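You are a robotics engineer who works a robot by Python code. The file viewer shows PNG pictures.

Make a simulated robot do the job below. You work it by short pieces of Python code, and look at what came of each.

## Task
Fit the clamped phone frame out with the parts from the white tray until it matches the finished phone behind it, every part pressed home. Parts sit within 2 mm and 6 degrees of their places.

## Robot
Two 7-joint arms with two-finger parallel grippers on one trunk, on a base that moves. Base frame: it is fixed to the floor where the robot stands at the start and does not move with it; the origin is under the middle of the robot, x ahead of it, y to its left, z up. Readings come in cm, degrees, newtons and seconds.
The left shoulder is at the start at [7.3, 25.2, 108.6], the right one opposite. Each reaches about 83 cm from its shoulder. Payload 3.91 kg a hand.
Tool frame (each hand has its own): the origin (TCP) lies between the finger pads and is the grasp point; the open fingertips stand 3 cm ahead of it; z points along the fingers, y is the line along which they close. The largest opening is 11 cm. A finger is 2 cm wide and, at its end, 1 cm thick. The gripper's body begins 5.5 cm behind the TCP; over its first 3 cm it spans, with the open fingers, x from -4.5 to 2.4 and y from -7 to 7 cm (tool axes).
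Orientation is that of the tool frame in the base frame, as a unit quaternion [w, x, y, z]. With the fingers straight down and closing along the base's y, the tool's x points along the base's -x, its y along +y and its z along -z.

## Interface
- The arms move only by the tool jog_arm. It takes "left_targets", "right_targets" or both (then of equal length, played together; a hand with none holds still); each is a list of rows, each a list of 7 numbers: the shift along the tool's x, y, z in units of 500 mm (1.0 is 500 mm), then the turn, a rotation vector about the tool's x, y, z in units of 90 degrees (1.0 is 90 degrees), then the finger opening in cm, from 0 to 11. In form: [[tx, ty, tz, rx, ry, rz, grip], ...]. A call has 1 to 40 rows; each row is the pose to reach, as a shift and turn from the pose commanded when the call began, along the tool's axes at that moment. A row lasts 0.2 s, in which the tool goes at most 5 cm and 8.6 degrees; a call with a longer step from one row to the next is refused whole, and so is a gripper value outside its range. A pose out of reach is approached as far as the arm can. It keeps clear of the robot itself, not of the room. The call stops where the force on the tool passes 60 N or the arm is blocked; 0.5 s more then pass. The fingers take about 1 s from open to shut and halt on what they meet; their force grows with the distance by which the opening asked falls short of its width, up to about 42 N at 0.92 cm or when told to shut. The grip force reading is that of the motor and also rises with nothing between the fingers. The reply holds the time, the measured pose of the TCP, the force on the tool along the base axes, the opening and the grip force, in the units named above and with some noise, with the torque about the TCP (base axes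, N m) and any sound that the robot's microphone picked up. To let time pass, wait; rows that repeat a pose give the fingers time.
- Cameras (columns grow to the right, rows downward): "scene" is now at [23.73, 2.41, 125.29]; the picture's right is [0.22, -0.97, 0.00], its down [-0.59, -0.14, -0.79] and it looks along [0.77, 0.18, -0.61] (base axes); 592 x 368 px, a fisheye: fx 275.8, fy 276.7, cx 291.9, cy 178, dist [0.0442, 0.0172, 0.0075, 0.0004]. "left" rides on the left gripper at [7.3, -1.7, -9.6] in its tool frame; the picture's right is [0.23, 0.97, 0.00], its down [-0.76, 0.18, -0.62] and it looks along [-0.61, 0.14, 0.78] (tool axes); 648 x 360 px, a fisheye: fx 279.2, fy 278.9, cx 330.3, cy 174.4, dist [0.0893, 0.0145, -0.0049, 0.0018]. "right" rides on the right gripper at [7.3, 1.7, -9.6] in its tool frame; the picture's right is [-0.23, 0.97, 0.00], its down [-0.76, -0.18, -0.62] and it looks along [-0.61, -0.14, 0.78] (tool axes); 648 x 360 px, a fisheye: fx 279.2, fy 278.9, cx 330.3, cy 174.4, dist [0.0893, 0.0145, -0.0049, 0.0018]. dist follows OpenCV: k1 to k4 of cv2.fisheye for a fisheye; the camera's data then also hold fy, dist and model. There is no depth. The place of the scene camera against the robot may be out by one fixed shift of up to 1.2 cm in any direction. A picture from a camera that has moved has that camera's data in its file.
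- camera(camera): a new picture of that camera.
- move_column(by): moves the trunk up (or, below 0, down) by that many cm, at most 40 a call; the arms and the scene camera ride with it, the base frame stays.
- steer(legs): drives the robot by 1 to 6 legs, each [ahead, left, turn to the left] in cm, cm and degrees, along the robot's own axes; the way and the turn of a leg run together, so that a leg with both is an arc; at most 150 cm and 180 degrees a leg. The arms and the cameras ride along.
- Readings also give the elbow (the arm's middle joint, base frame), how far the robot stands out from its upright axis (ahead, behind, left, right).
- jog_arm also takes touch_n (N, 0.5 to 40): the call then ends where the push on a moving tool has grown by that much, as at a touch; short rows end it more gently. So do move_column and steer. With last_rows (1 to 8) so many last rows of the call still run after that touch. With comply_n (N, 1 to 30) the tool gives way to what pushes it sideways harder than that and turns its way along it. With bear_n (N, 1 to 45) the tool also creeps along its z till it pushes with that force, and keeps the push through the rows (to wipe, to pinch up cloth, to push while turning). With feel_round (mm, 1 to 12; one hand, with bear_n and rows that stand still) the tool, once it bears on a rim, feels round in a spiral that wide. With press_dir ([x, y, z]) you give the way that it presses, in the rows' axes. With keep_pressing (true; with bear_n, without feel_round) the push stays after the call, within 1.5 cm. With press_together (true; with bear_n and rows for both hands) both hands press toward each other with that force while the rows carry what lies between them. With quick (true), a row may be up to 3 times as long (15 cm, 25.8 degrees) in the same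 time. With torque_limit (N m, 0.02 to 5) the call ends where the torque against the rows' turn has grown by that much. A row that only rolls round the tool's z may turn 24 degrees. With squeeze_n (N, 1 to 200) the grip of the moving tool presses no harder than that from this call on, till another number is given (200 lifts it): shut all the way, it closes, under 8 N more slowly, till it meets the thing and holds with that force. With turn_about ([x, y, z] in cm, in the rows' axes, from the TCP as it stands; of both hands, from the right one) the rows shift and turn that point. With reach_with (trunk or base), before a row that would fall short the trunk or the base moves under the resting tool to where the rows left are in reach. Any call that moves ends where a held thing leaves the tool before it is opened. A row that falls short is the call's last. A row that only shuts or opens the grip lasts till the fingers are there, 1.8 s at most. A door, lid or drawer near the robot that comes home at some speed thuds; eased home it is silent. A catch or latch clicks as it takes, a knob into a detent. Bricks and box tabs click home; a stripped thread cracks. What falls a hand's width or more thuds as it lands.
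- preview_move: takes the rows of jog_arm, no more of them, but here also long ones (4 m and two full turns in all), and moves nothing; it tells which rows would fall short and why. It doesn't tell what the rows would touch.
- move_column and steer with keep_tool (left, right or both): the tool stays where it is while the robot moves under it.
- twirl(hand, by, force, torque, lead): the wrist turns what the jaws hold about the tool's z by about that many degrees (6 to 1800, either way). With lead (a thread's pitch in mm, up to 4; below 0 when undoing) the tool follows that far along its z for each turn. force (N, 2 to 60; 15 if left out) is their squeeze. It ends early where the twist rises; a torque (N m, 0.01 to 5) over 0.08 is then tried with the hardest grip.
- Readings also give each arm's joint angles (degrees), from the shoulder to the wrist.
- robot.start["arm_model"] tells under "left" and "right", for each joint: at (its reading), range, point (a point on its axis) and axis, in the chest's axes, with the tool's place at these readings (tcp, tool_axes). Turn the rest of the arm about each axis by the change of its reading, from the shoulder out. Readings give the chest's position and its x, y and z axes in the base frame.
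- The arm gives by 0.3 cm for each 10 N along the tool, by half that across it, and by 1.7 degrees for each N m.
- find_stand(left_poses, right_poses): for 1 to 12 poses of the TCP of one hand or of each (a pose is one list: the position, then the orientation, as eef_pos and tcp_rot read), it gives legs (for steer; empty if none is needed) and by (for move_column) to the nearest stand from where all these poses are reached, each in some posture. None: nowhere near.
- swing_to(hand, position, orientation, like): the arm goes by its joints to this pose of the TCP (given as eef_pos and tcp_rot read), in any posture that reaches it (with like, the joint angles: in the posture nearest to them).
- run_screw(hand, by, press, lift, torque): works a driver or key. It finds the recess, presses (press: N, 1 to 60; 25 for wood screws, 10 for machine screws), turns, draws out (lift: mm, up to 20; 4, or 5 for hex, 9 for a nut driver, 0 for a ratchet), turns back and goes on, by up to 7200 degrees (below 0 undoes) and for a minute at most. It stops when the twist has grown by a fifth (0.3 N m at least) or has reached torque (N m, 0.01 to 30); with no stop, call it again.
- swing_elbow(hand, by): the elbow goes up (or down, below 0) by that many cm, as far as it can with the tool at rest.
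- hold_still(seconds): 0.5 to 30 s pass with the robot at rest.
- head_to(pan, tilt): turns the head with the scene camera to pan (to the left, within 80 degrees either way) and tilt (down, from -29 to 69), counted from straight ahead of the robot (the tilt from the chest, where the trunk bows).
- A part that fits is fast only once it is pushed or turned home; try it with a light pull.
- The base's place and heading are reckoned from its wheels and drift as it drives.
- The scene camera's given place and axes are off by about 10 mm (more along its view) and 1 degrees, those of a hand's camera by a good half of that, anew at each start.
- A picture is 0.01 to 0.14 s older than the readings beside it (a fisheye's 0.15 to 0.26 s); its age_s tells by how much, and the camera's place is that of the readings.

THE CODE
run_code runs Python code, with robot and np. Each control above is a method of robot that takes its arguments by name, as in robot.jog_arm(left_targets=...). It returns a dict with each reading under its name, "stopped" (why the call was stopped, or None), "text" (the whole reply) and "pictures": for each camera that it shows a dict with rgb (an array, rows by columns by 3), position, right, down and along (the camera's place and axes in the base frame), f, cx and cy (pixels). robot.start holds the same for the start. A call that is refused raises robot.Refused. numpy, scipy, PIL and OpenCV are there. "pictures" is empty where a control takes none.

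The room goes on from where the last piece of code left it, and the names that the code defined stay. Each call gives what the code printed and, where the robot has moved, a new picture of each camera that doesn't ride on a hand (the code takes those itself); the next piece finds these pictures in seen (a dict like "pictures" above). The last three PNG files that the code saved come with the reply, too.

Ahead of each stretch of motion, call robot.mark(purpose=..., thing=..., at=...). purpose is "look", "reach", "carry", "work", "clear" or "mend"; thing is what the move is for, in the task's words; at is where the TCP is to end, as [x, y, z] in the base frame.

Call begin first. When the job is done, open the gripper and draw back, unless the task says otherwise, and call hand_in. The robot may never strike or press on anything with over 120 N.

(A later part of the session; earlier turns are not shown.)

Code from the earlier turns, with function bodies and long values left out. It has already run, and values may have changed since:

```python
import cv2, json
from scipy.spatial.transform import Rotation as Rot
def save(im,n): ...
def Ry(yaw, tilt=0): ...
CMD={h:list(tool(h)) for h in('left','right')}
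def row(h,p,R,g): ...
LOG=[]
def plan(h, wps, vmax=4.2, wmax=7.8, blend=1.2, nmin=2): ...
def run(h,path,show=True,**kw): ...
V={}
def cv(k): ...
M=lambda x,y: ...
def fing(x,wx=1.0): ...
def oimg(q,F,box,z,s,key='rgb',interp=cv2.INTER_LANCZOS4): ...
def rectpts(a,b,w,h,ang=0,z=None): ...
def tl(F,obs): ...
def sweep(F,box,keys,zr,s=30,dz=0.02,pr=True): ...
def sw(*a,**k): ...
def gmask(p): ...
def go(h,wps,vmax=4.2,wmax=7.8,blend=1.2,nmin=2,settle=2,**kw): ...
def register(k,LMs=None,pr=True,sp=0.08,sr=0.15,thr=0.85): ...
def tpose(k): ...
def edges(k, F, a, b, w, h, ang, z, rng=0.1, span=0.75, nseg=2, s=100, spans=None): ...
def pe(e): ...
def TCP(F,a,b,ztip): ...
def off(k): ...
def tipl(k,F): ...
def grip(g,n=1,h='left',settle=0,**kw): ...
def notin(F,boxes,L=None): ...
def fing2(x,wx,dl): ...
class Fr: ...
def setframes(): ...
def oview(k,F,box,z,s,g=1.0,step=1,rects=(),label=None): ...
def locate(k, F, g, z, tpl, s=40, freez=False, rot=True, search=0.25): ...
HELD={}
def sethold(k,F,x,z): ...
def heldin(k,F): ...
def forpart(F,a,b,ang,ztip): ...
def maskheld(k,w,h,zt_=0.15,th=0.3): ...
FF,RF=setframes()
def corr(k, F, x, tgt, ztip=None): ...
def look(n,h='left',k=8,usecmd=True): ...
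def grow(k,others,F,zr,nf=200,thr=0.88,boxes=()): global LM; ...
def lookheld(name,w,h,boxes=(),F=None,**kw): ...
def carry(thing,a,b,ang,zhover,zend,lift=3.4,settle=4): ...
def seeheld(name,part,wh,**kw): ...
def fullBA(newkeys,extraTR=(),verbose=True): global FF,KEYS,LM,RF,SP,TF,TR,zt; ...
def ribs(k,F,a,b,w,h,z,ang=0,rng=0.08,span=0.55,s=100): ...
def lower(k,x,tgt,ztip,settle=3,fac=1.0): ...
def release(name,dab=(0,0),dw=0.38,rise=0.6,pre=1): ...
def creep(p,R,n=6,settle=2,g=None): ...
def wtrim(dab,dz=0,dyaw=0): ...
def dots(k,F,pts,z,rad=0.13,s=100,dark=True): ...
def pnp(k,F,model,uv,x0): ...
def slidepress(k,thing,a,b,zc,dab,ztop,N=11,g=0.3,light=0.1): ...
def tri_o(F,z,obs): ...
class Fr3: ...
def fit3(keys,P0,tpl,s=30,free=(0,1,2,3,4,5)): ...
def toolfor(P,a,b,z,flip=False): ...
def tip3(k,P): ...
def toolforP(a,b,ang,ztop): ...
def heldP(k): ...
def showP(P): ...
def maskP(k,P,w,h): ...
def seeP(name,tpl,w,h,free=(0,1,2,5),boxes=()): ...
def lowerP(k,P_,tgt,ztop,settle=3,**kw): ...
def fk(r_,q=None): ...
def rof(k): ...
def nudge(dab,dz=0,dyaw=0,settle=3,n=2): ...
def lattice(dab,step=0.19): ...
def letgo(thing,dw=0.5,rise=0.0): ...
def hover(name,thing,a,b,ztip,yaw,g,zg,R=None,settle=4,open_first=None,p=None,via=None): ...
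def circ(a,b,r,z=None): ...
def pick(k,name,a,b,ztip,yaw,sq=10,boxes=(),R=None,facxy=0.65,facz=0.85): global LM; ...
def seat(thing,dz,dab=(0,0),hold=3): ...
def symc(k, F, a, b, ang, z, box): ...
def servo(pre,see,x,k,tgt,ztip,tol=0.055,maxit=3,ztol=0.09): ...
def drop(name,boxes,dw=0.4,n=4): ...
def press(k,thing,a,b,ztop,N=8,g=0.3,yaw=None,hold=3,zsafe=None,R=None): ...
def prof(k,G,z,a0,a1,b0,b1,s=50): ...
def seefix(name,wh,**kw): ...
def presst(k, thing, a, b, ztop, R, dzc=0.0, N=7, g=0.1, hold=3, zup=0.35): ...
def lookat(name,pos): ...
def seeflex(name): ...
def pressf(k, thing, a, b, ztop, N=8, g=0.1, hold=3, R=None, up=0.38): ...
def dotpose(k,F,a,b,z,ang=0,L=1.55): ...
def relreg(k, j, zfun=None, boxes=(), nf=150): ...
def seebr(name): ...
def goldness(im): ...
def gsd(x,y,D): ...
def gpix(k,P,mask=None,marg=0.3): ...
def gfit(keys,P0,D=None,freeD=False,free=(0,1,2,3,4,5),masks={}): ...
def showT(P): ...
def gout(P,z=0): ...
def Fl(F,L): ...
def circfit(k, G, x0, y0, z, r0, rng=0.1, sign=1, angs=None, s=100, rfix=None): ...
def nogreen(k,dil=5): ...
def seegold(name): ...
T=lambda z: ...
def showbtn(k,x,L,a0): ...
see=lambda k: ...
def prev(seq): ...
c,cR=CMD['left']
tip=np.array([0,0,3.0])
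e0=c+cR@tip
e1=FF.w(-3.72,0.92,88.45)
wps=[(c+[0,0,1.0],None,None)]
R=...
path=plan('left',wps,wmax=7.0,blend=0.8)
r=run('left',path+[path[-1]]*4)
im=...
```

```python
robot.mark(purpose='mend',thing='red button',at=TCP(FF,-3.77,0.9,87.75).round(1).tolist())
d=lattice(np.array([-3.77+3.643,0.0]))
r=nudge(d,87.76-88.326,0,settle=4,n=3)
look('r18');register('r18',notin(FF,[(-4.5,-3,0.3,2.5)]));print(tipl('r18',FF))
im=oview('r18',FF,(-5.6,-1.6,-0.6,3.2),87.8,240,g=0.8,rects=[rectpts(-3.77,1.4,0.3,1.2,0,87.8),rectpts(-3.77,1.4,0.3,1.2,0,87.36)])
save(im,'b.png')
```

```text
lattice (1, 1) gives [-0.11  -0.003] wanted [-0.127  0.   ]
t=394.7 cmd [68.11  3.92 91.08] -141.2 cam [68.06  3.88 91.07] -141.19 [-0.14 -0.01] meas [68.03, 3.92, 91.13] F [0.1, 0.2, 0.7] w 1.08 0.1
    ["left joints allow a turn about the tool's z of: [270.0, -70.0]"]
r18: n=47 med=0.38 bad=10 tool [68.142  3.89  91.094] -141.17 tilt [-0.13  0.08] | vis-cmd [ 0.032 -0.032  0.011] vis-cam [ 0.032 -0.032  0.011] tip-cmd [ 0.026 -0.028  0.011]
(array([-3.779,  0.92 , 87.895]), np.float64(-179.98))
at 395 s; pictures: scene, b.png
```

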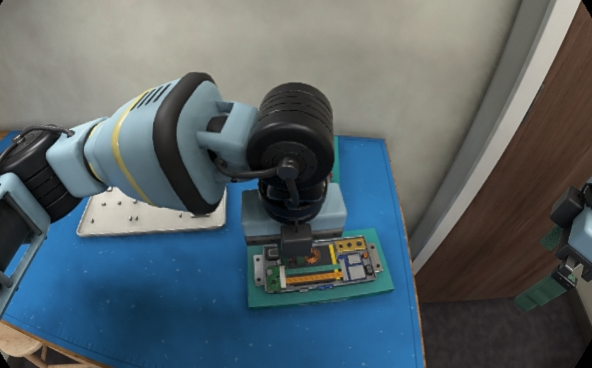

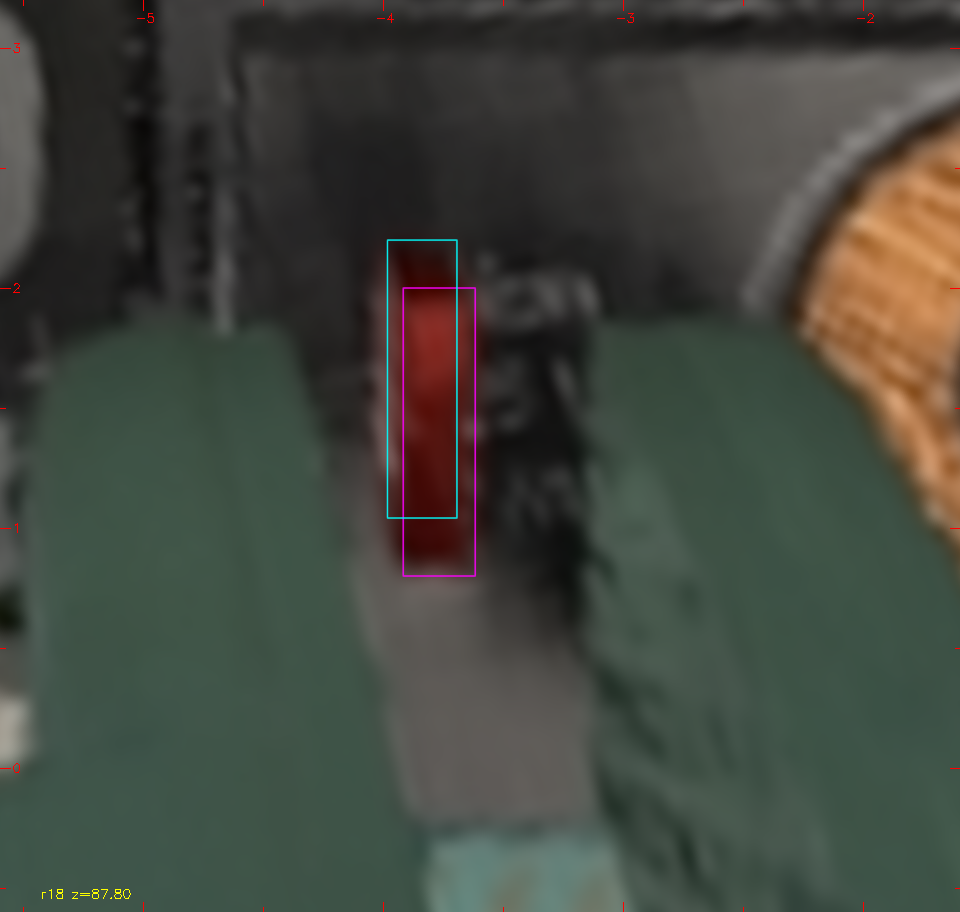

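```python
r=nudge((0,0),-0.135,0,settle=3,n=2)
look('r19');register('r19',notin(FF,[(-4.5,-3,0.3,2.5)]));print(tipl('r19',FF))
im=oview('r19',FF,(-5.6,-1.6,-0.6,3.2),87.8,240,g=0.8,rects=[rectpts(-3.79,1.4,0.3,1.2,0,87.8),rectpts(-3.79,1.4,0.3,1.2,0,87.36)])
save(im,'b.png')
```

```text
t=395.8 cmd [68.11  3.92 90.95] -141.2 cam [68.09  3.93 90.83] -141.21 [-0.17 -0.04] meas [68.03, 3.92, 90.91] F [0.2, -0.3, 0.2] w 1.08 0.0
    ["left joints allow a turn about the tool's z of: [270.0, -70.0]"]
r19: n=49 med=0.36 bad=10 tool [68.139  3.887 90.89 ] -141.17 tilt [-0.11  0.09] | vis-cmd [ 0.029 -0.036 -0.058] vis-cam [ 0.029 -0.036 -0.058] tip-cmd [ 0.024 -0.031 -0.058]
(array([-3.778,  0.916, 87.691]), np.float64(-179.97))
at 396 s; pictures: scene, b.png
```

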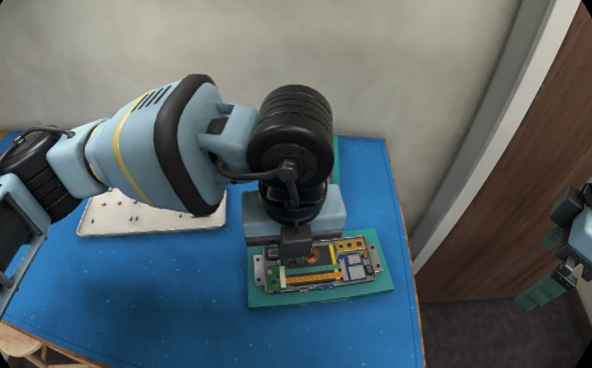

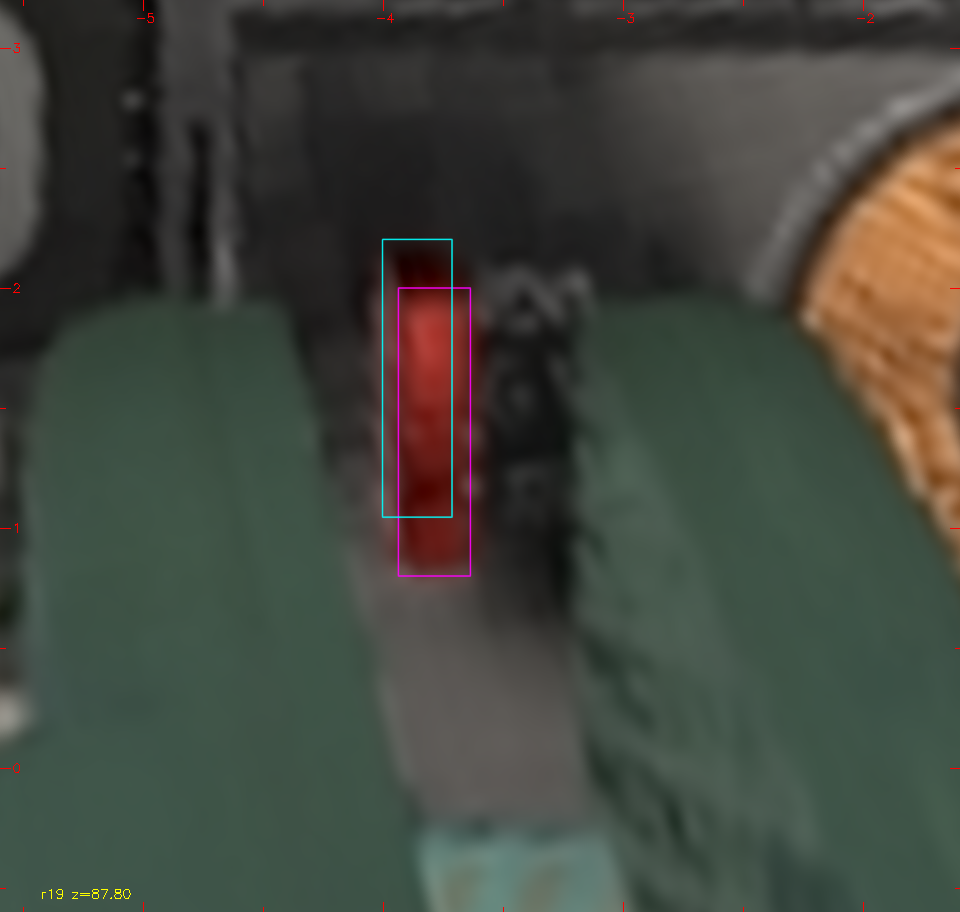

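```python
c,cR=CMD['left']
r=run('left',[(c,cR,0.0)]*5,squeeze_n=10)
look('r20');register('r20',notin(FF,[(-4.5,-3,0.3,2.5)]));print(tipl('r20',FF))
im=oview('r20',FF,(-5.6,-1.6,-0.6,3.2),87.8,240,g=0.8,rects=[rectpts(-3.79,1.4,0.3,1.2,0,87.8),rectpts(-3.79,1.4,0.3,1.2,0,87.36)])
save(im,'b.png')
```

```text
t=397.4 cmd [68.11  3.92 90.95] -141.2 cam [68.09  3.92 90.83] -141.21 [-0.17 -0.04] meas [68.03, 3.92, 90.91] F [-0.3, 0.0, 0.2] w 0.27 10.2
    ["left joints allow a turn about the tool's z of: [270.0, -70.0]"]
r20: n=49 med=0.36 bad=11 tool [68.138  3.89  90.892] -141.17 tilt [-0.11  0.08] | vis-cmd [ 0.029 -0.032 -0.057] vis-cam [ 0.029 -0.032 -0.057] tip-cmd [ 0.023 -0.027 -0.057]
(array([-3.781,  0.918, 87.692]), np.float64(-179.97))
at 397 s; pictures: scene, b.png
```

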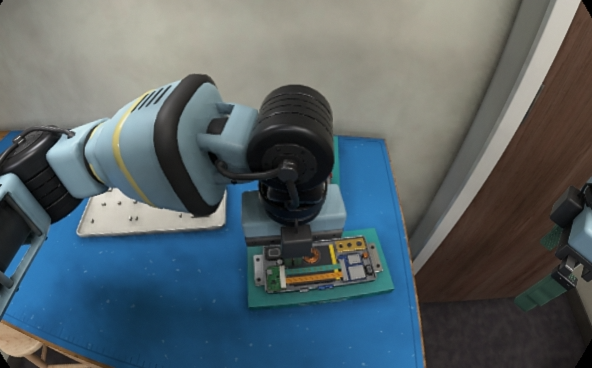

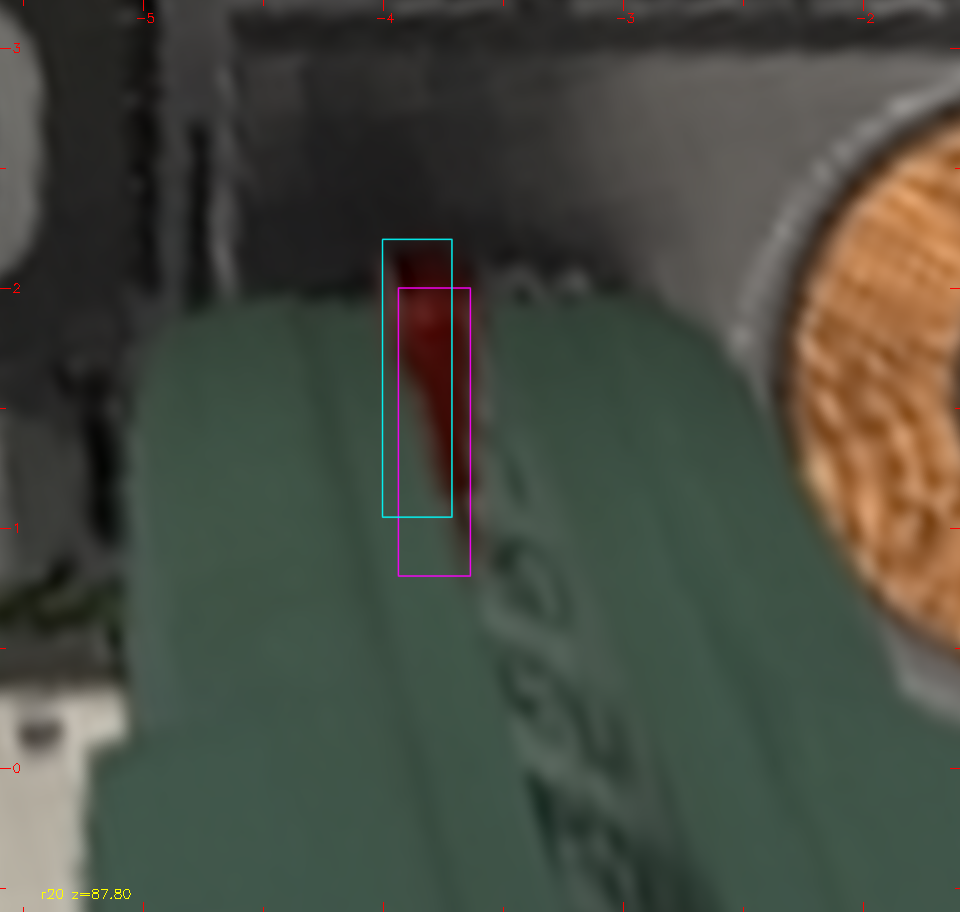

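```python
sethold('r20',FF,(-3.78,1.39,90.0),87.82)
for k in ['r3','r4','r5','r60','r61','r62','r7','r8']:
    try: print(k,tipl(k,FF),off(k)[0].round(3),round(off(k)[1],2),V[k]['width'])
    except Exception as e: print(k,e)
ea=np.r_[FF.M@np.array([1.,0]),0];eb=np.r_[FF.M@np.array([0,1.]),0]
yawt=FF.ang+0-HELD['yaw'];yawt=(yawt-130+180)%360-180+130
Rn=Rot.from_rotvec(ea*np.radians(5)).as_matrix()@Ry(yawt)
print(yawt,Rn.round(3),Rn[:,2]@eb)
save(showbtn('r62',np.array([-2.62,-3.75,0,87.5]),1.19,-2.61),'a.png')
save(showbtn('r8',np.array([-2.62,-3.75,0,87.5]),1.19,-2.61),'b.png')
```

```text
in hand [0.471 0.001 2.872] 179.97
r3 (array([-40.9  ,  15.886,  86.27 ]), np.float64(91.25)) [-0.032 -0.075 -0.021] 0.05 1.1
r4 (array([-40.89 ,  15.878,  86.286]), np.float64(91.23)) [-0.032 -0.087 -0.005] 0.03 0.26
r5 (array([-3.112, -3.837, 87.98 ]), np.float64(90.13)) [-0.017 -0.151 -0.04 ] 0.13 0.27
r60 (array([-3.109, -3.584, 87.833]), np.float64(90.13)) [ 0.1   -0.031 -0.007] 0.14 0.27
r61 (array([-3.24 , -3.851, 87.831]), np.float64(90.13)) [-0.014 -0.018 -0.009] 0.13 0.27
r62 (array([-3.133, -3.766, 87.823]), np.float64(90.12)) [-0.035 -0.012 -0.017] 0.12 0.27
r7 (array([-2.984, -3.748, 87.648]), np.float64(90.14)) [ 0.055 -0.118  0.078] 0.15 0.27
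r8 (array([-3.184, -3.737, 87.554]), np.float64(90.12)) [ 0.01  -0.045 -0.016] 0.12 0.27
128.83466017309797 [[ 0.627 -0.776  0.068]
 [-0.779 -0.625  0.055]
 [ 0.    -0.087 -0.996]] 0.08715574274765815
at 397 s; pictures: a.png, b.png
```

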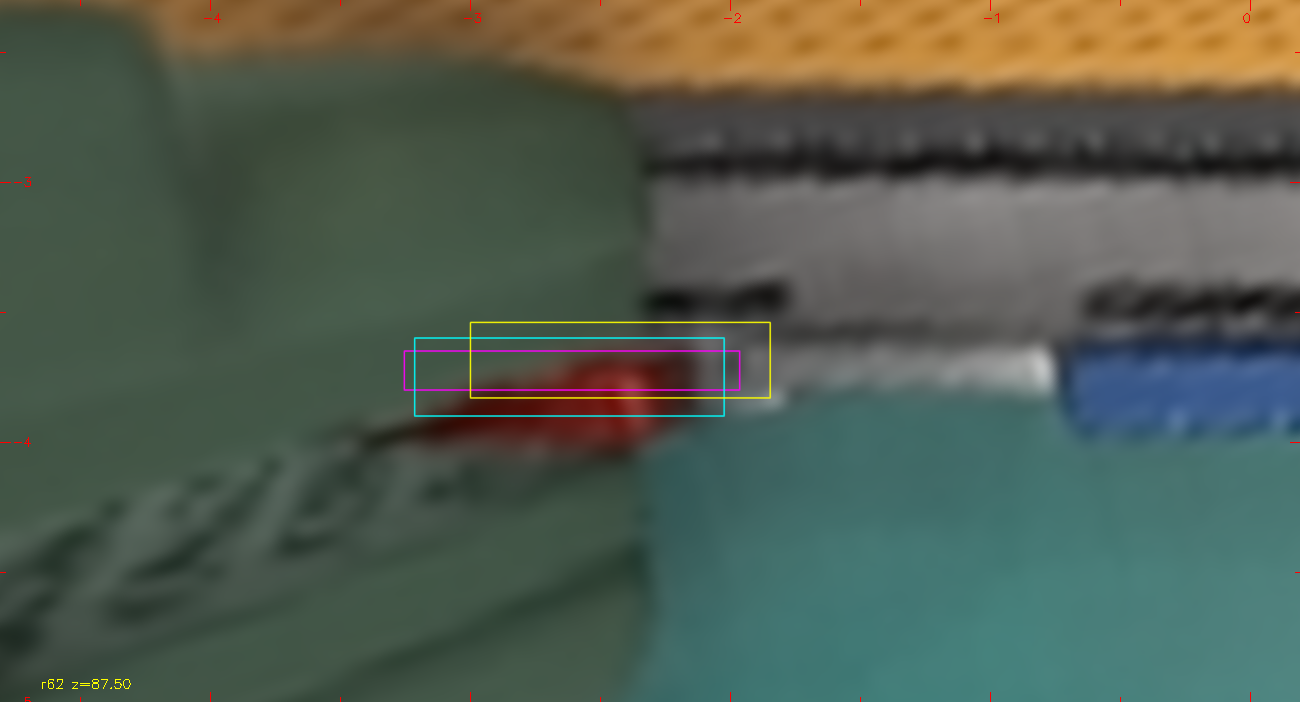

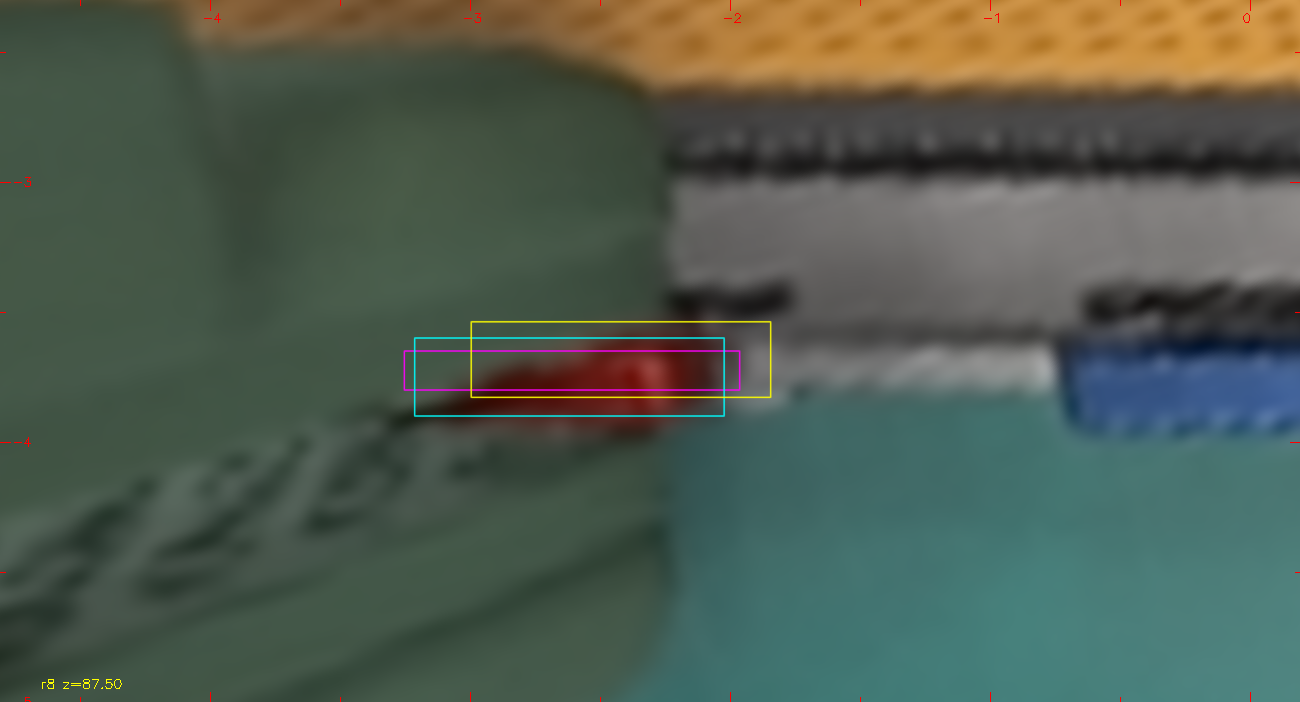

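```python
pb=np.array([HELD['p'][0],HELD['p'][1],HELD['p'][2]+0.46])   # bottom centre of the button in the tool
def pose_for(a,b,zb): return FF.w(a,b,zb)-Rn@pb
dff=np.array([0.0,-0.06,-0.02])
p=pose_for(-2.62,-3.75,87.68)-dff
robot.mark(purpose='carry',thing='red button',at=pose_for(-2.62,-3.75,87.1).round(1).tolist())
c=CMD['left'][0];top=TCP(FF,0,0,88.9)[2]
r=go('left',[(np.r_[c[:2],top-0.2],None,None),(np.r_[p[:2],top],Rn,None),(p,Rn,None)],blend=1.5,settle=4)
def seeb(k):
    x=see(k);tp,tR=tpose(k);bt=FF.l(tp+tR@pb);print('bottom',bt.round(3),'roll',round(np.degrees(np.arcsin(tR[:,2]@eb)),2),'pitch',round(np.degrees(np.arcsin(tR[:,2]@ea)),2));return x,bt
x,bt=seeb('r21')
def showb(k,x,bt): return oview(k,FF,(-4.4,-0.2,-4.8,-2.4),87.5,300,g=0.8,rects=[(-2.605,-3.725,1.29,0.15,0),rectpts(x[0],x[1],1.19,0.3,x[2],x[3]),rectpts(bt[0],bt[1],1.19,0.3,x[2],bt[2])])
save(showb('r21',x,bt),'a.png')
```

```text
t=401.1 cmd [64.7   0.31 91.22] 128.8 cam [64.58  0.13 91.3 ] 129.01 [3.92 3.2 ] meas [64.6, 0.27, 91.32] F [0.0, 0.8, -0.6] w 0.27 10.1
    ["left joints allow a turn about the tool's z of: [190.0, -150.0]"]
r21: n=44 med=0.18 bad=4 tool [64.686  0.204 91.23 ] 128.9 tilt [3.92 3.08] | vis-cmd [-0.015 -0.106  0.011] vis-cam [-0.015 -0.106  0.011] tip-cmd [-0.014 -0.109  0.011]
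tips (array([-3.062, -3.819, 88.041]), np.float64(90.09)) part [-2.591 -3.831 88.17 ] 0.06
bottom [-2.591 -3.791 87.711] roll 4.99 pitch 0.05
at 401 s; pictures: scene, a.png
```

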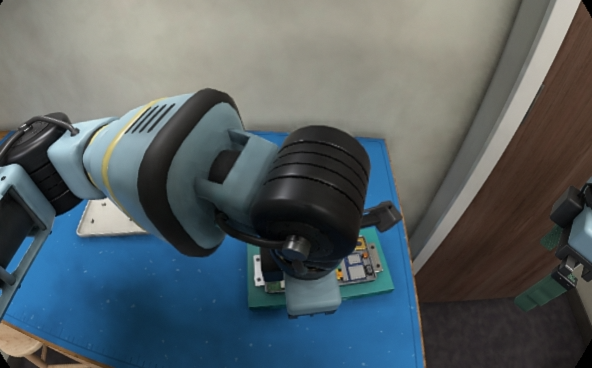

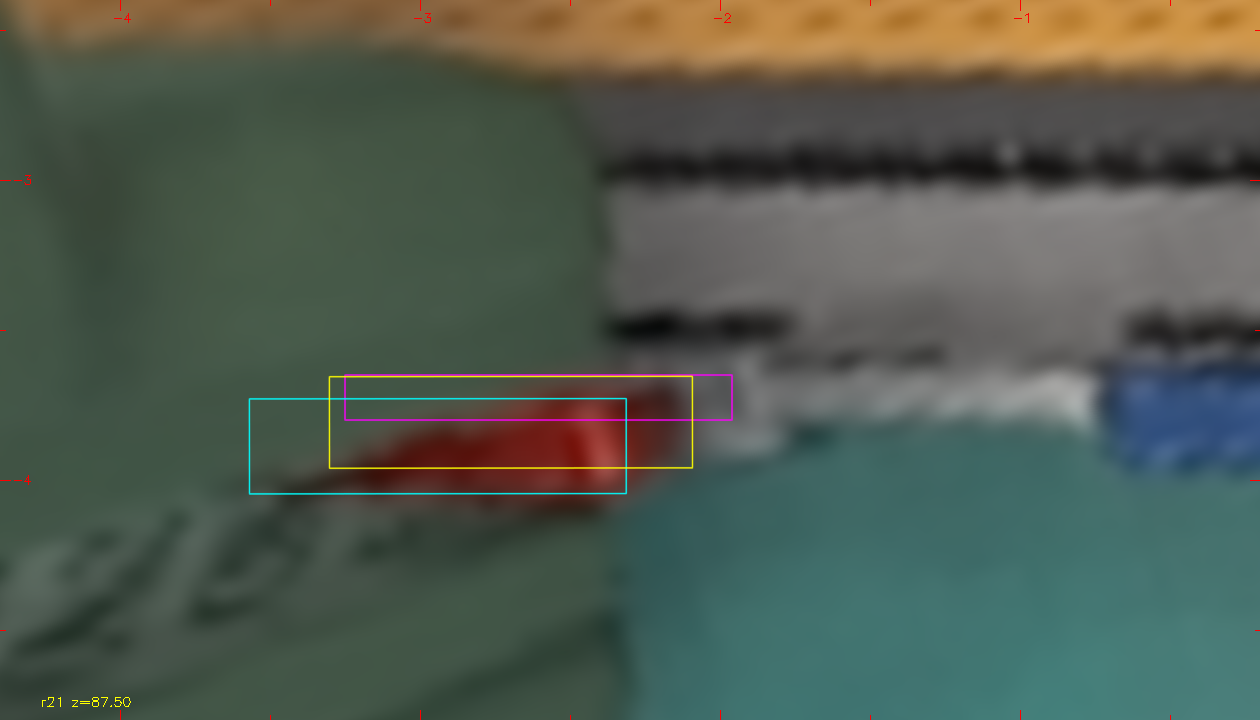

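```python
d=lattice(np.array([0.0,0.06]))
r=nudge(np.array([-0.005,0.045]),-0.33,0,settle=3,n=3)
x,bt=seeb('r22')
save(showb('r22',x,bt),'a.png')
```

```text
lattice (0, -1) gives [0.033 0.097] wanted [0.   0.06]
t=402.4 cmd [64.73  0.34 90.89] 128.8 cam [64.6   0.25 90.82] 128.96 [3.81 3.18] meas [64.72, 0.23, 90.78] F [-0.8, 1.5, 0.5] w 0.27 10.0
    ["left joints allow a turn about the tool's z of: [190.0, -150.0]"]
r22: n=36 med=0.23 bad=7 tool [64.737  0.237 90.864] 128.96 tilt [3.91 3.09] | vis-cmd [ 0.004 -0.106 -0.024] vis-cam [ 0.004 -0.106 -0.024] tip-cmd [ 0.005 -0.108 -0.025]
tips (array([-3.056, -3.759, 87.676]), np.float64(90.15)) part [-2.585 -3.77  87.804] 0.12
bottom [-2.585 -3.73  87.346] roll 4.99 pitch 0.04
at 402 s; pictures: scene, a.png
```

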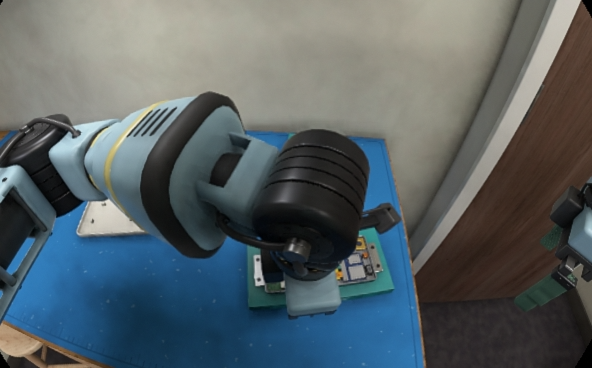

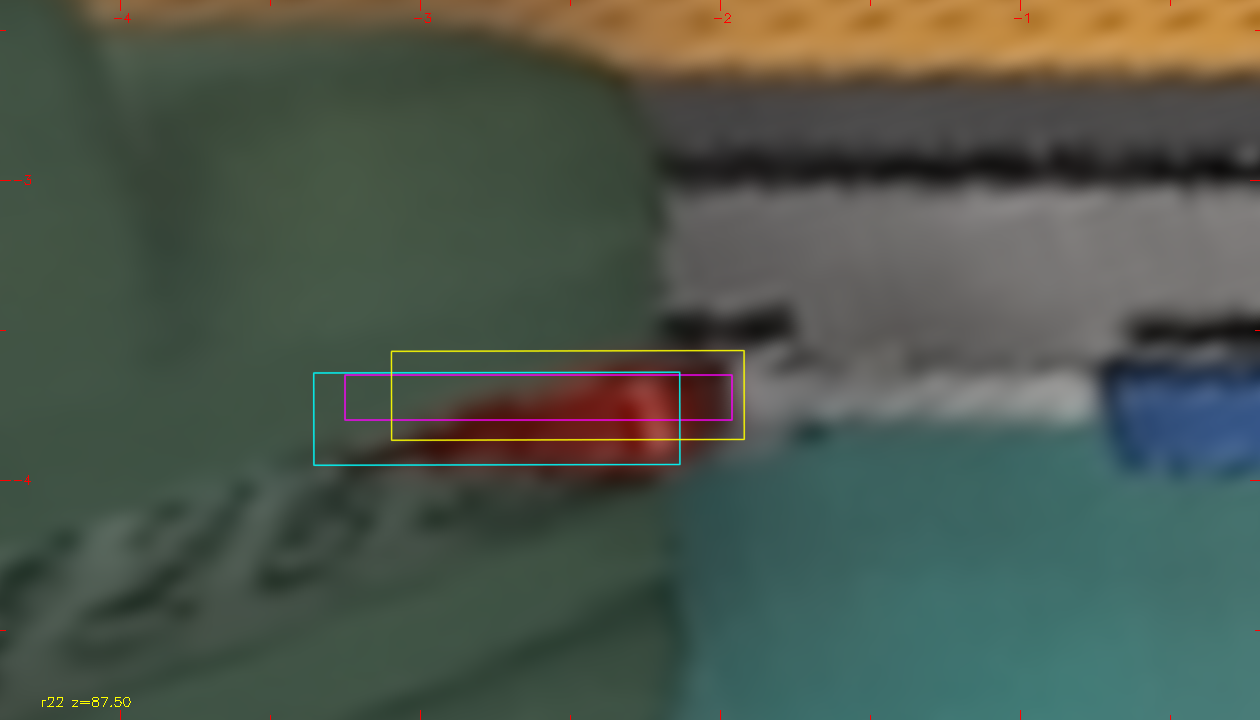

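```python
r=seat('red button',-0.25,dab=(-0.02,0.0),hold=3)
x,bt=seeb('r23')
save(showb('r23',x,bt),'a.png')
```

```text
t=403.7 cmd [64.72  0.36 90.64] 128.8 cam [64.6   0.32 90.62] 128.89 [3.95 3.17] meas [64.59, 0.35, 90.66] F [-0.4, 0.5, 0.2] w 0.28 10.5
    ["left joints allow a turn about the tool's z of: [190.0, -150.0]"]
mean force [-0.61, 0.75, 0.03]
r23: n=36 med=0.26 bad=8 tool [64.741  0.245 90.629] 128.94 tilt [3.89 3.07] | vis-cmd [ 0.02  -0.113 -0.01 ] vis-cam [ 0.02  -0.113 -0.01 ] tip-cmd [ 0.02  -0.116 -0.01 ]
tips (array([-3.06 , -3.753, 87.44 ]), np.float64(90.13)) part [-2.589 -3.764 87.569] 0.1
bottom [-2.589 -3.724 87.11 ] roll 4.96 pitch 0.05
at 404 s; pictures: scene, a.png
```

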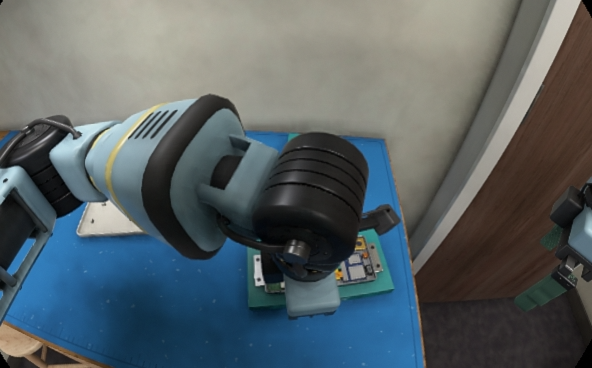

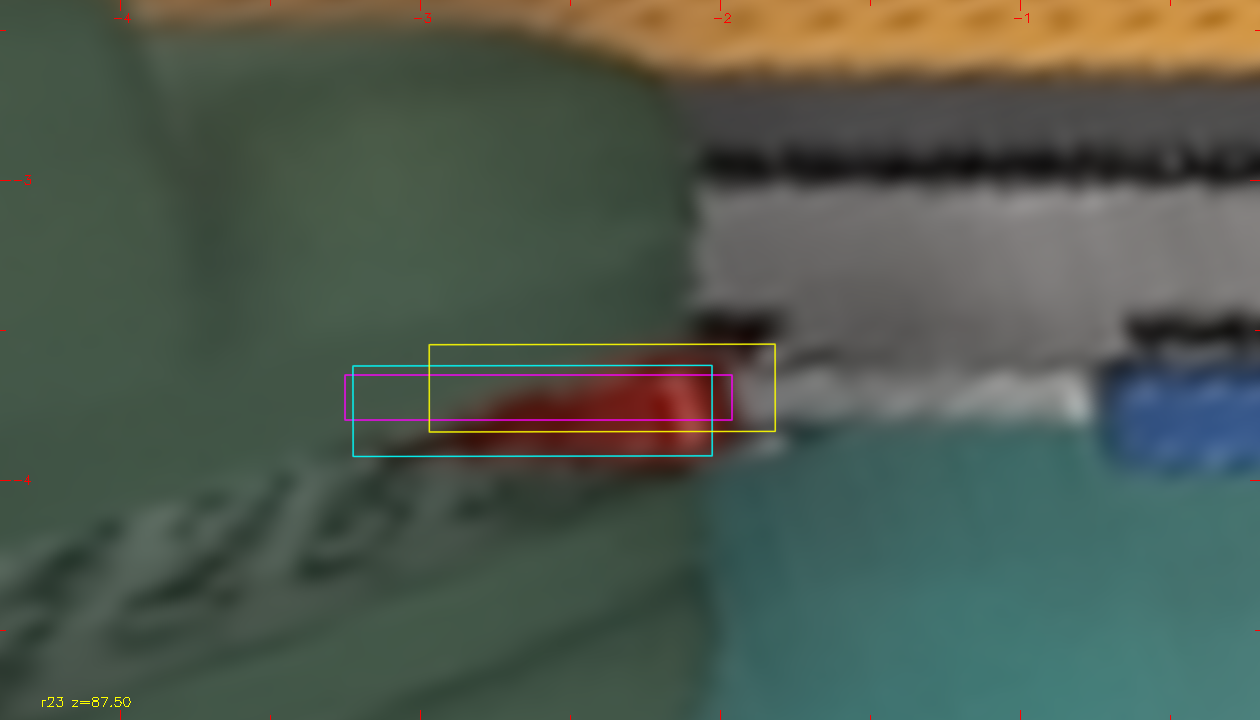

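```python
r=seat('red button',-0.2,dab=(0,0),hold=3)
x,bt=seeb('r24')
print(r['left_moment'],'snap' in r['text'])
save(showb('r24',x,bt),'a.png')
```

```text
t=405.0 cmd [64.72  0.36 90.44] 128.8 cam [64.62  0.24 90.53] 128.85 [4.13 3.21] meas [64.63, 0.33, 90.64] F [-0.7, 0.3, 5.0] w 0.28 10.3
    ["left joints allow a turn about the tool's z of: [190.0, -150.0]"]
mean force [-0.17, 0.43, 4.7]
r24: n=35 med=0.25 bad=6 tool [64.737  0.239 90.558] 128.93 tilt [4.02 3.15] | vis-cmd [ 0.016 -0.119  0.119] vis-cam [ 0.016 -0.119  0.119] tip-cmd [ 0.023 -0.118  0.12 ]
tips (array([-3.057, -3.751, 87.37 ]), np.float64(90.12)) part [-2.586 -3.763 87.499] 0.09
bottom [-2.585 -3.722 87.041] roll 5.11 pitch 0.07
[0.1, -0.03, -0.01] False
at 405 s; pictures: scene, a.png
```

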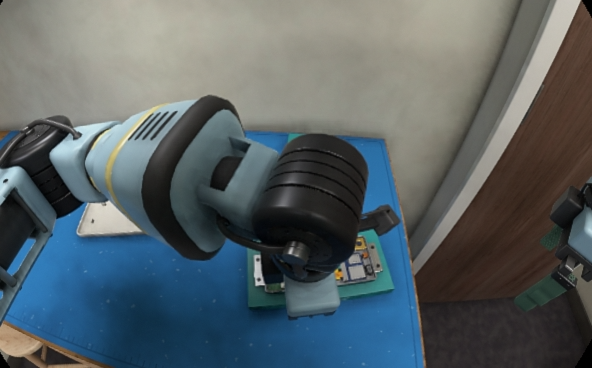

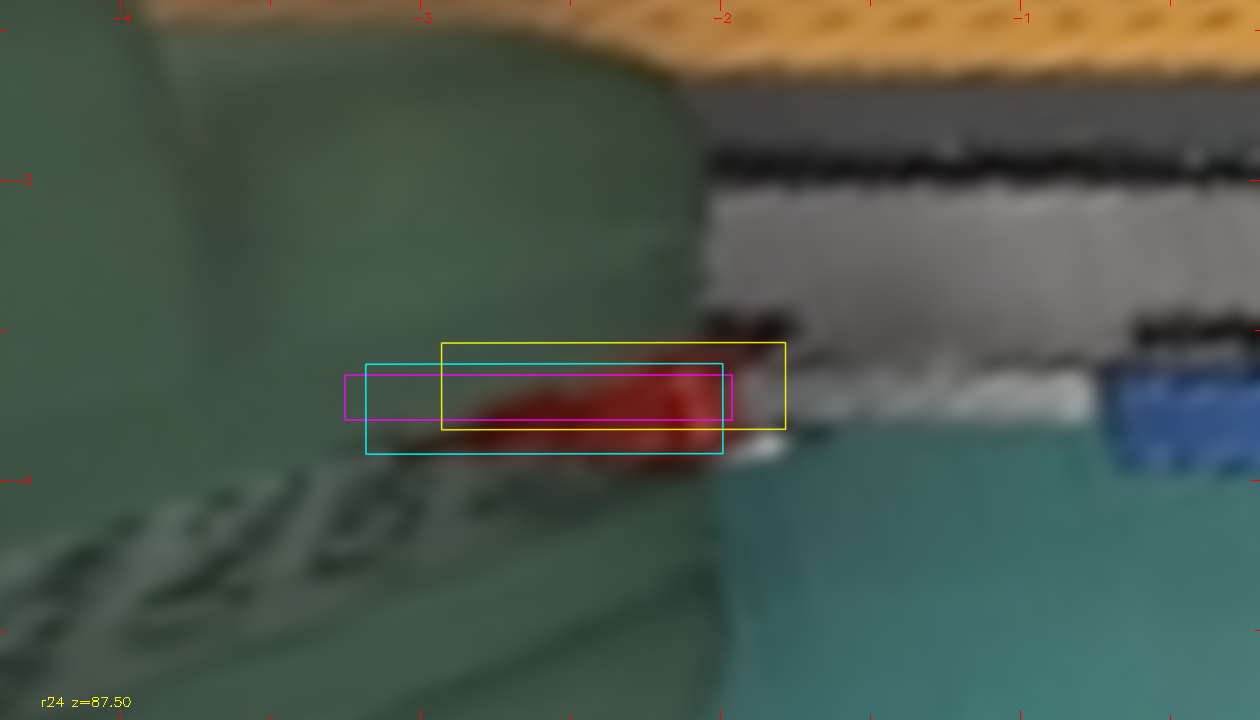

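```python
print(LOG[-2][5]['left_moment'],LOG[-3][5]['left_moment'])
c,cR=CMD['left'];p=c+[0,0,0.11]
robot.mark(purpose='clear',thing='red button',at=p.round(1).tolist())
r=run('left',[(p,cR,0.0),(p,cR,0.0)]+[(p,cR,0.7)]*4)
look('r25');register('r25',notin(FF,[(-3.6,-1.6,-4.3,-3.2)]));print(tipl('r25',FF),r.get('left_mean force'))
save(oview('r25',FF,(-4.4,-0.2,-4.8,-2.4),87.5,300,g=0.8,rects=[(-2.605,-3.725,1.29,0.15,0),rectpts(-2.6,-3.76,1.19,0.3,0,87.48)]),'a.png')
```

```text
[0.02, 0.04, -0.01] [0.03, 0.05, 0.01]
t=406.5 cmd [64.72  0.36 90.55] 128.8 cam [64.61  0.2  90.57] 128.86 [3.96 3.14] meas [64.63, 0.33, 90.67] F [-0.3, 1.2, 0.0] w 0.75 0.0
    ["left joints allow a turn about the tool's z of: [190.0, -150.0]"]
r25: n=34 med=0.24 bad=5 tool [64.732  0.246 90.579] 128.92 tilt [3.94 3.09] | vis-cmd [ 0.011 -0.112  0.031] vis-cam [ 0.011 -0.112  0.031] tip-cmd [ 0.014 -0.114  0.031]
(array([-3.065, -3.756, 87.391]), np.float64(90.11)) [-0.41, 0.05, 0.36]
at 407 s; pictures: scene, a.png
```

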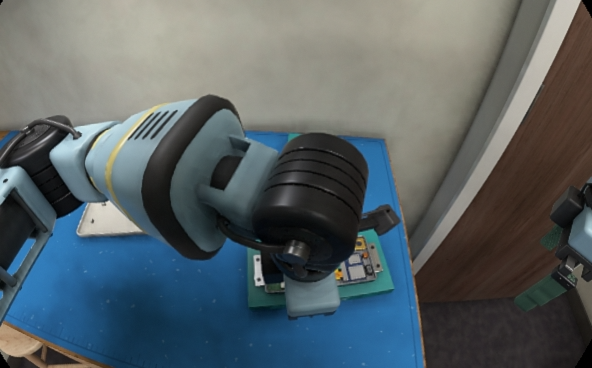

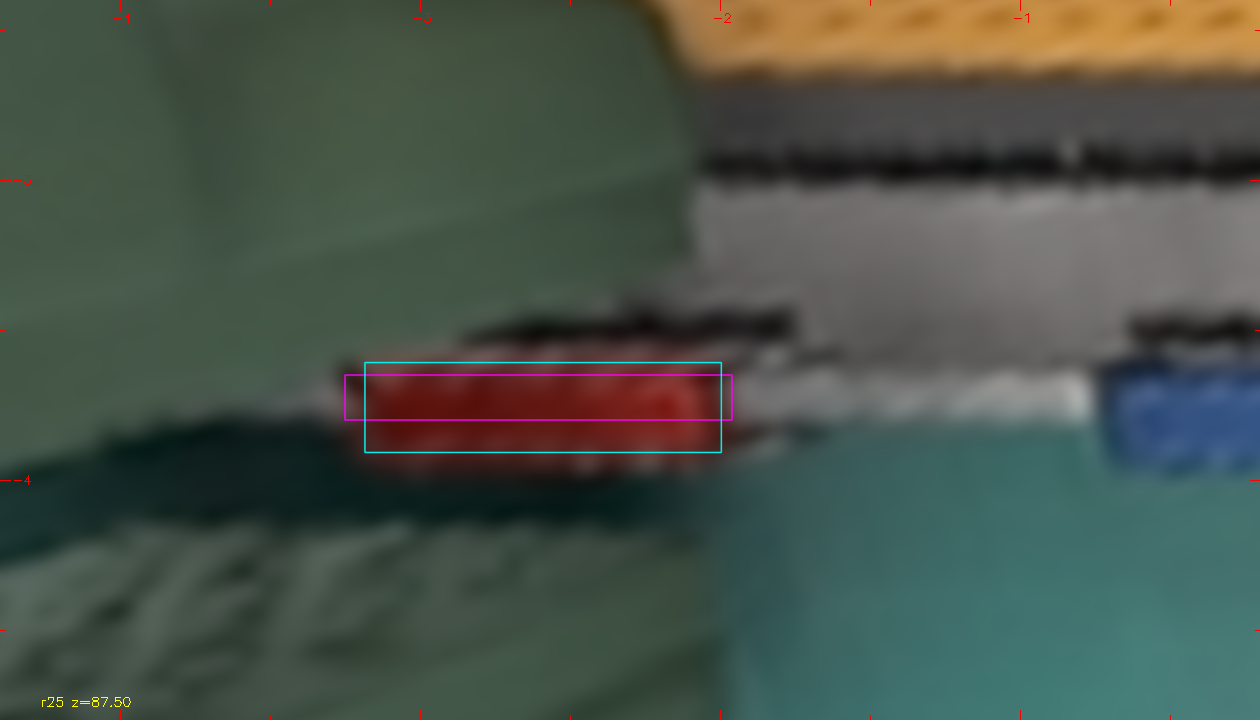

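```python
Rt=Ry(128.8,-18);d=np.array([0.01,-0.08,0.0])
T=lambda z,a=-3.42,b=-4.2:FF.w(a,b,z)-3*Rt[:,2]-d
zc=87.48+0.07+0.24
robot.mark(purpose='work',thing='red button',at=(T(zc)+d).round(1).tolist())
c,cR=CMD['left']
path=[(c+[0,0,0.3],cR,0.7),(c+[0,0,0.6],cR,0.7)]
sv=CMD['left'];CMD['left']=[c+[0,0,0.6],cR]
p2=plan('left',[(T(zc+0.3),Rt,0.1)],vmax=1.2,wmax=6,nmin=3);CMD['left']=sv
path+=p2+[p2[-1]]*3
print(len(path),[round(FF.l(p+3*R_[:,2]+R_[:,0])[2],2) for p,R_,g in path],[round(g,2) for _,_,g in path])
r=run('left',path,squeeze_n=200)
look('r26');register('r26',notin(FF,[(-3.6,-1.6,-4.3,-3.2)]));print(tipl('r26',FF))
tp,tR=tpose('r26');print('front corner',FF.l(tp+3*tR[:,2]+tR[:,0]).round(3))
save(oview('r26',FF,(-4.4,-0.2,-5.4,-2.4),87.5,300,g=0.8,rects=[(-2.605,-3.725,1.29,0.15,0),rectpts(-2.6,-3.76,1.19,0.3,0,87.48)]),'a.png')
save(cv2.resize(V['r26']['rgb'].astype(np.float32),None,fx=2,fy=2,interpolation=cv2.INTER_CUBIC),'b.png')
```

```text
11 [np.float64(87.66), np.float64(87.96), np.float64(87.94), np.float64(87.88), np.float64(87.83), np.float64(87.79), np.float64(87.78), np.float64(87.78), np.float64(87.78), np.float64(87.78), np.float64(87.78)] [0.7, 0.7, 0.66, 0.55, 0.4, 0.25, 0.14, 0.1, 0.1, 0.1, 0.1]
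t=408.8 cmd [64.94 -0.24 91.14] 128.8 cam [64.9  -0.37 91.17] 128.54 [-11.06  13.6 ] meas [65.02, -0.31, 91.17] F [0.0, 0.0, 0.3] w 0.0 32.3
    ["left joints allow a turn about the tool's z of: [190.0, -170.0]"]
r26: n=8 med=0.19 bad=1 tool [64.984 -0.349 91.124] 128.59 tilt [-11.08  13.66] | vis-cmd [ 0.043 -0.113 -0.019] vis-cam [ 0.043 -0.113 -0.019] tip-cmd [ 0.044 -0.12  -0.021]
(array([-3.368, -4.199, 88.069]), np.float64(89.78))
front corner [-2.416 -4.203 87.762]
at 409 s; pictures: scene, a.png, b.png
```

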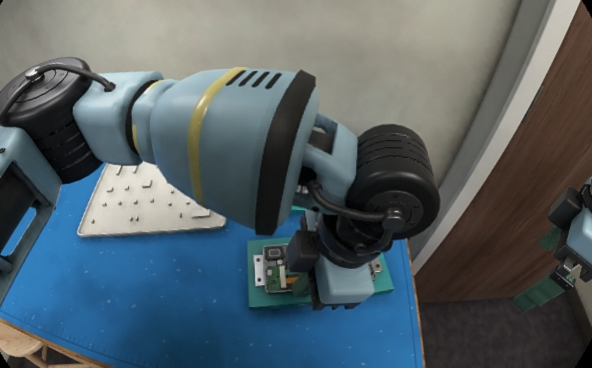

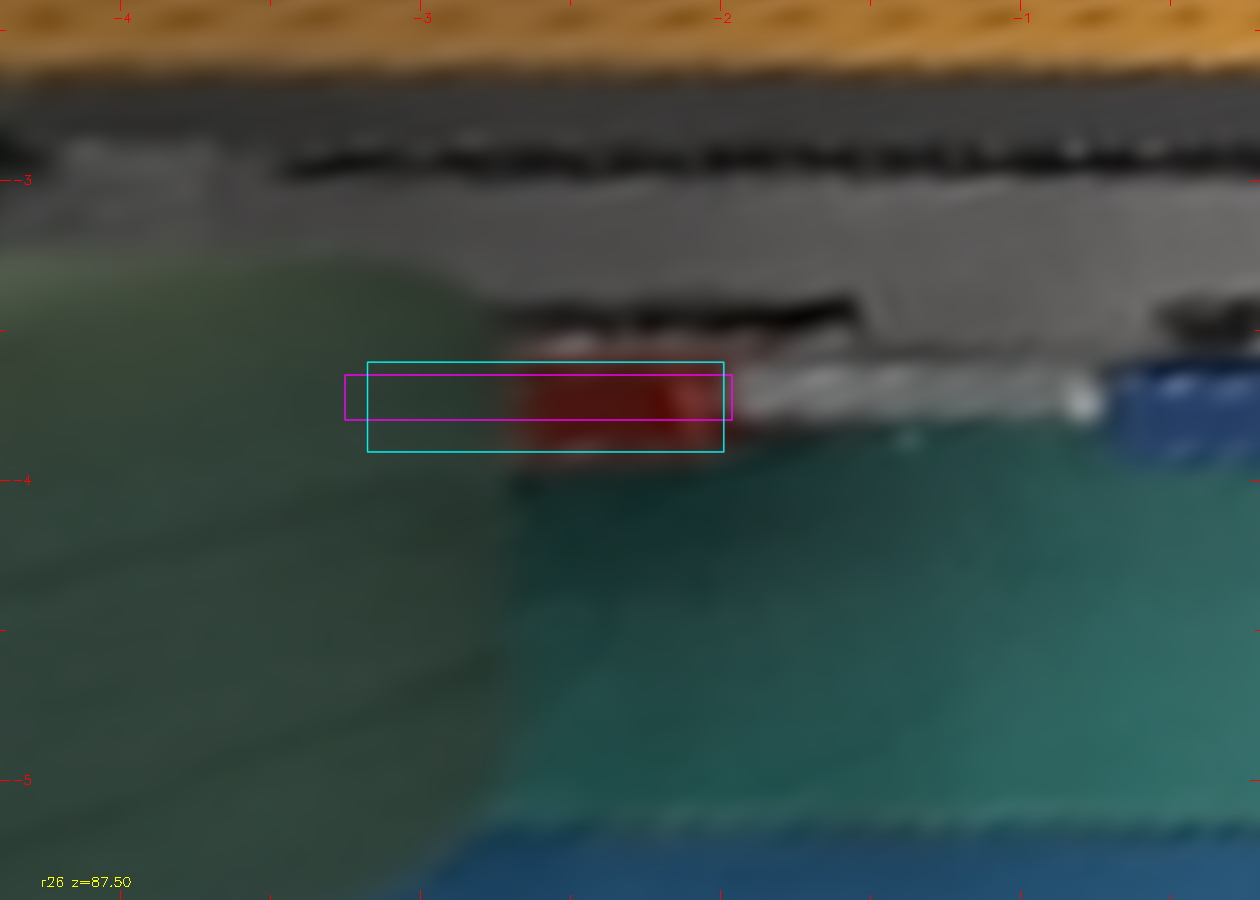

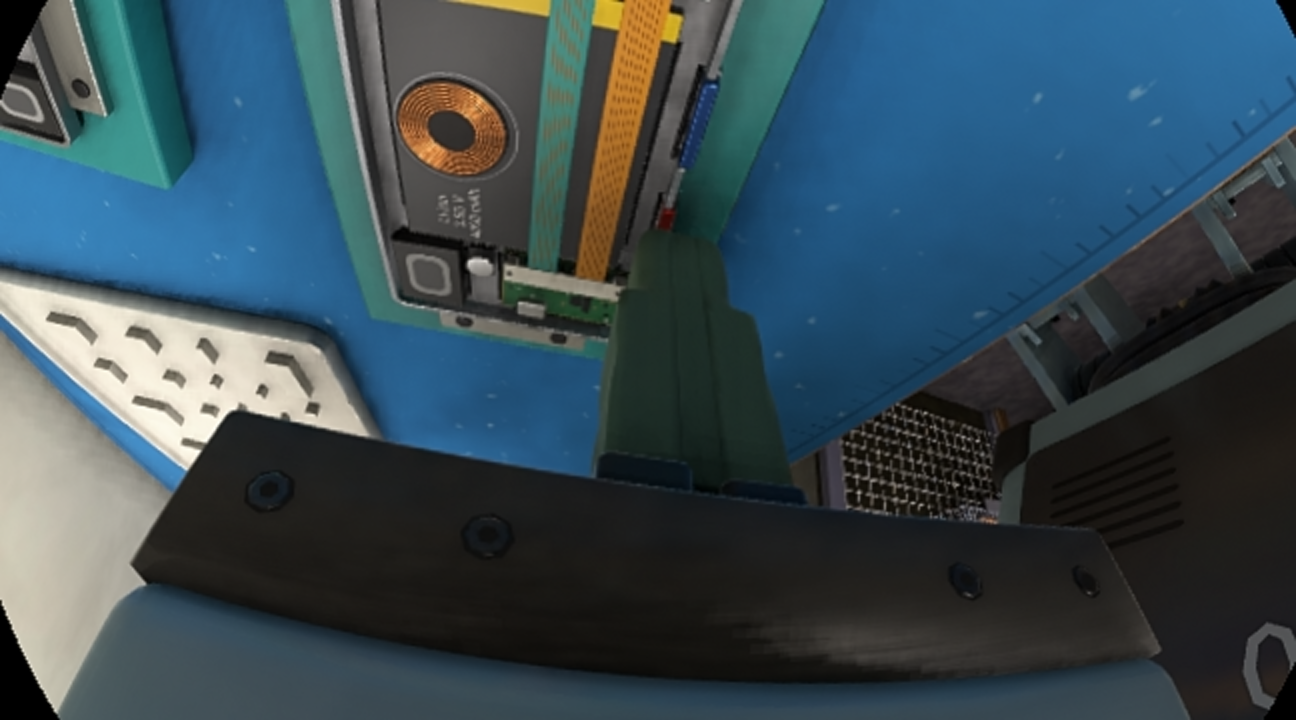

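```python
r=seat('red button',-0.5,dab=(-0.04,0),hold=3)
print('snap' in r['text'],r['left_moment'])
look('r27');register('r27',notin(FF,[(-3.6,-1.6,-4.3,-3.2)]));print(tipl('r27',FF))
tp,tR=tpose('r27');print('front corner',FF.l(tp+3*tR[:,2]+tR[:,0]).round(3))
save(oview('r27',FF,(-4.4,-0.2,-5.4,-2.4),87.5,300,g=0.8,rects=[(-2.605,-3.725,1.29,0.15,0),rectpts(-2.6,-3.76,1.19,0.3,0,87.48)]),'a.png')
```

```text
t=410.3 cmd [64.92 -0.21 90.64] 128.8 cam [64.85 -0.19 90.78] 128.61 [-10.83  13.82] meas [64.84, -0.3, 90.81] F [1.0, 1.7, 7.4] w 0.0 32.6
    ["left joints allow a turn about the tool's z of: [190.0, -170.0]", 'heard: snap']
mean force [0.72, 1.69, 7.36]
True [0.07, -0.06, 0.03]
r27: n=5 med=0.29 bad=0 tool [64.973 -0.294 90.839] 128.7 tilt [-11.02  13.84] | vis-cmd [ 0.057 -0.088  0.196] vis-cam [ 0.057 -0.088  0.196] tip-cmd [ 0.061 -0.086  0.196]
(array([-3.423, -4.164, 87.786]), np.float64(89.89))
front corner [-2.472 -4.165 87.477]
at 410 s; pictures: scene, a.png
```

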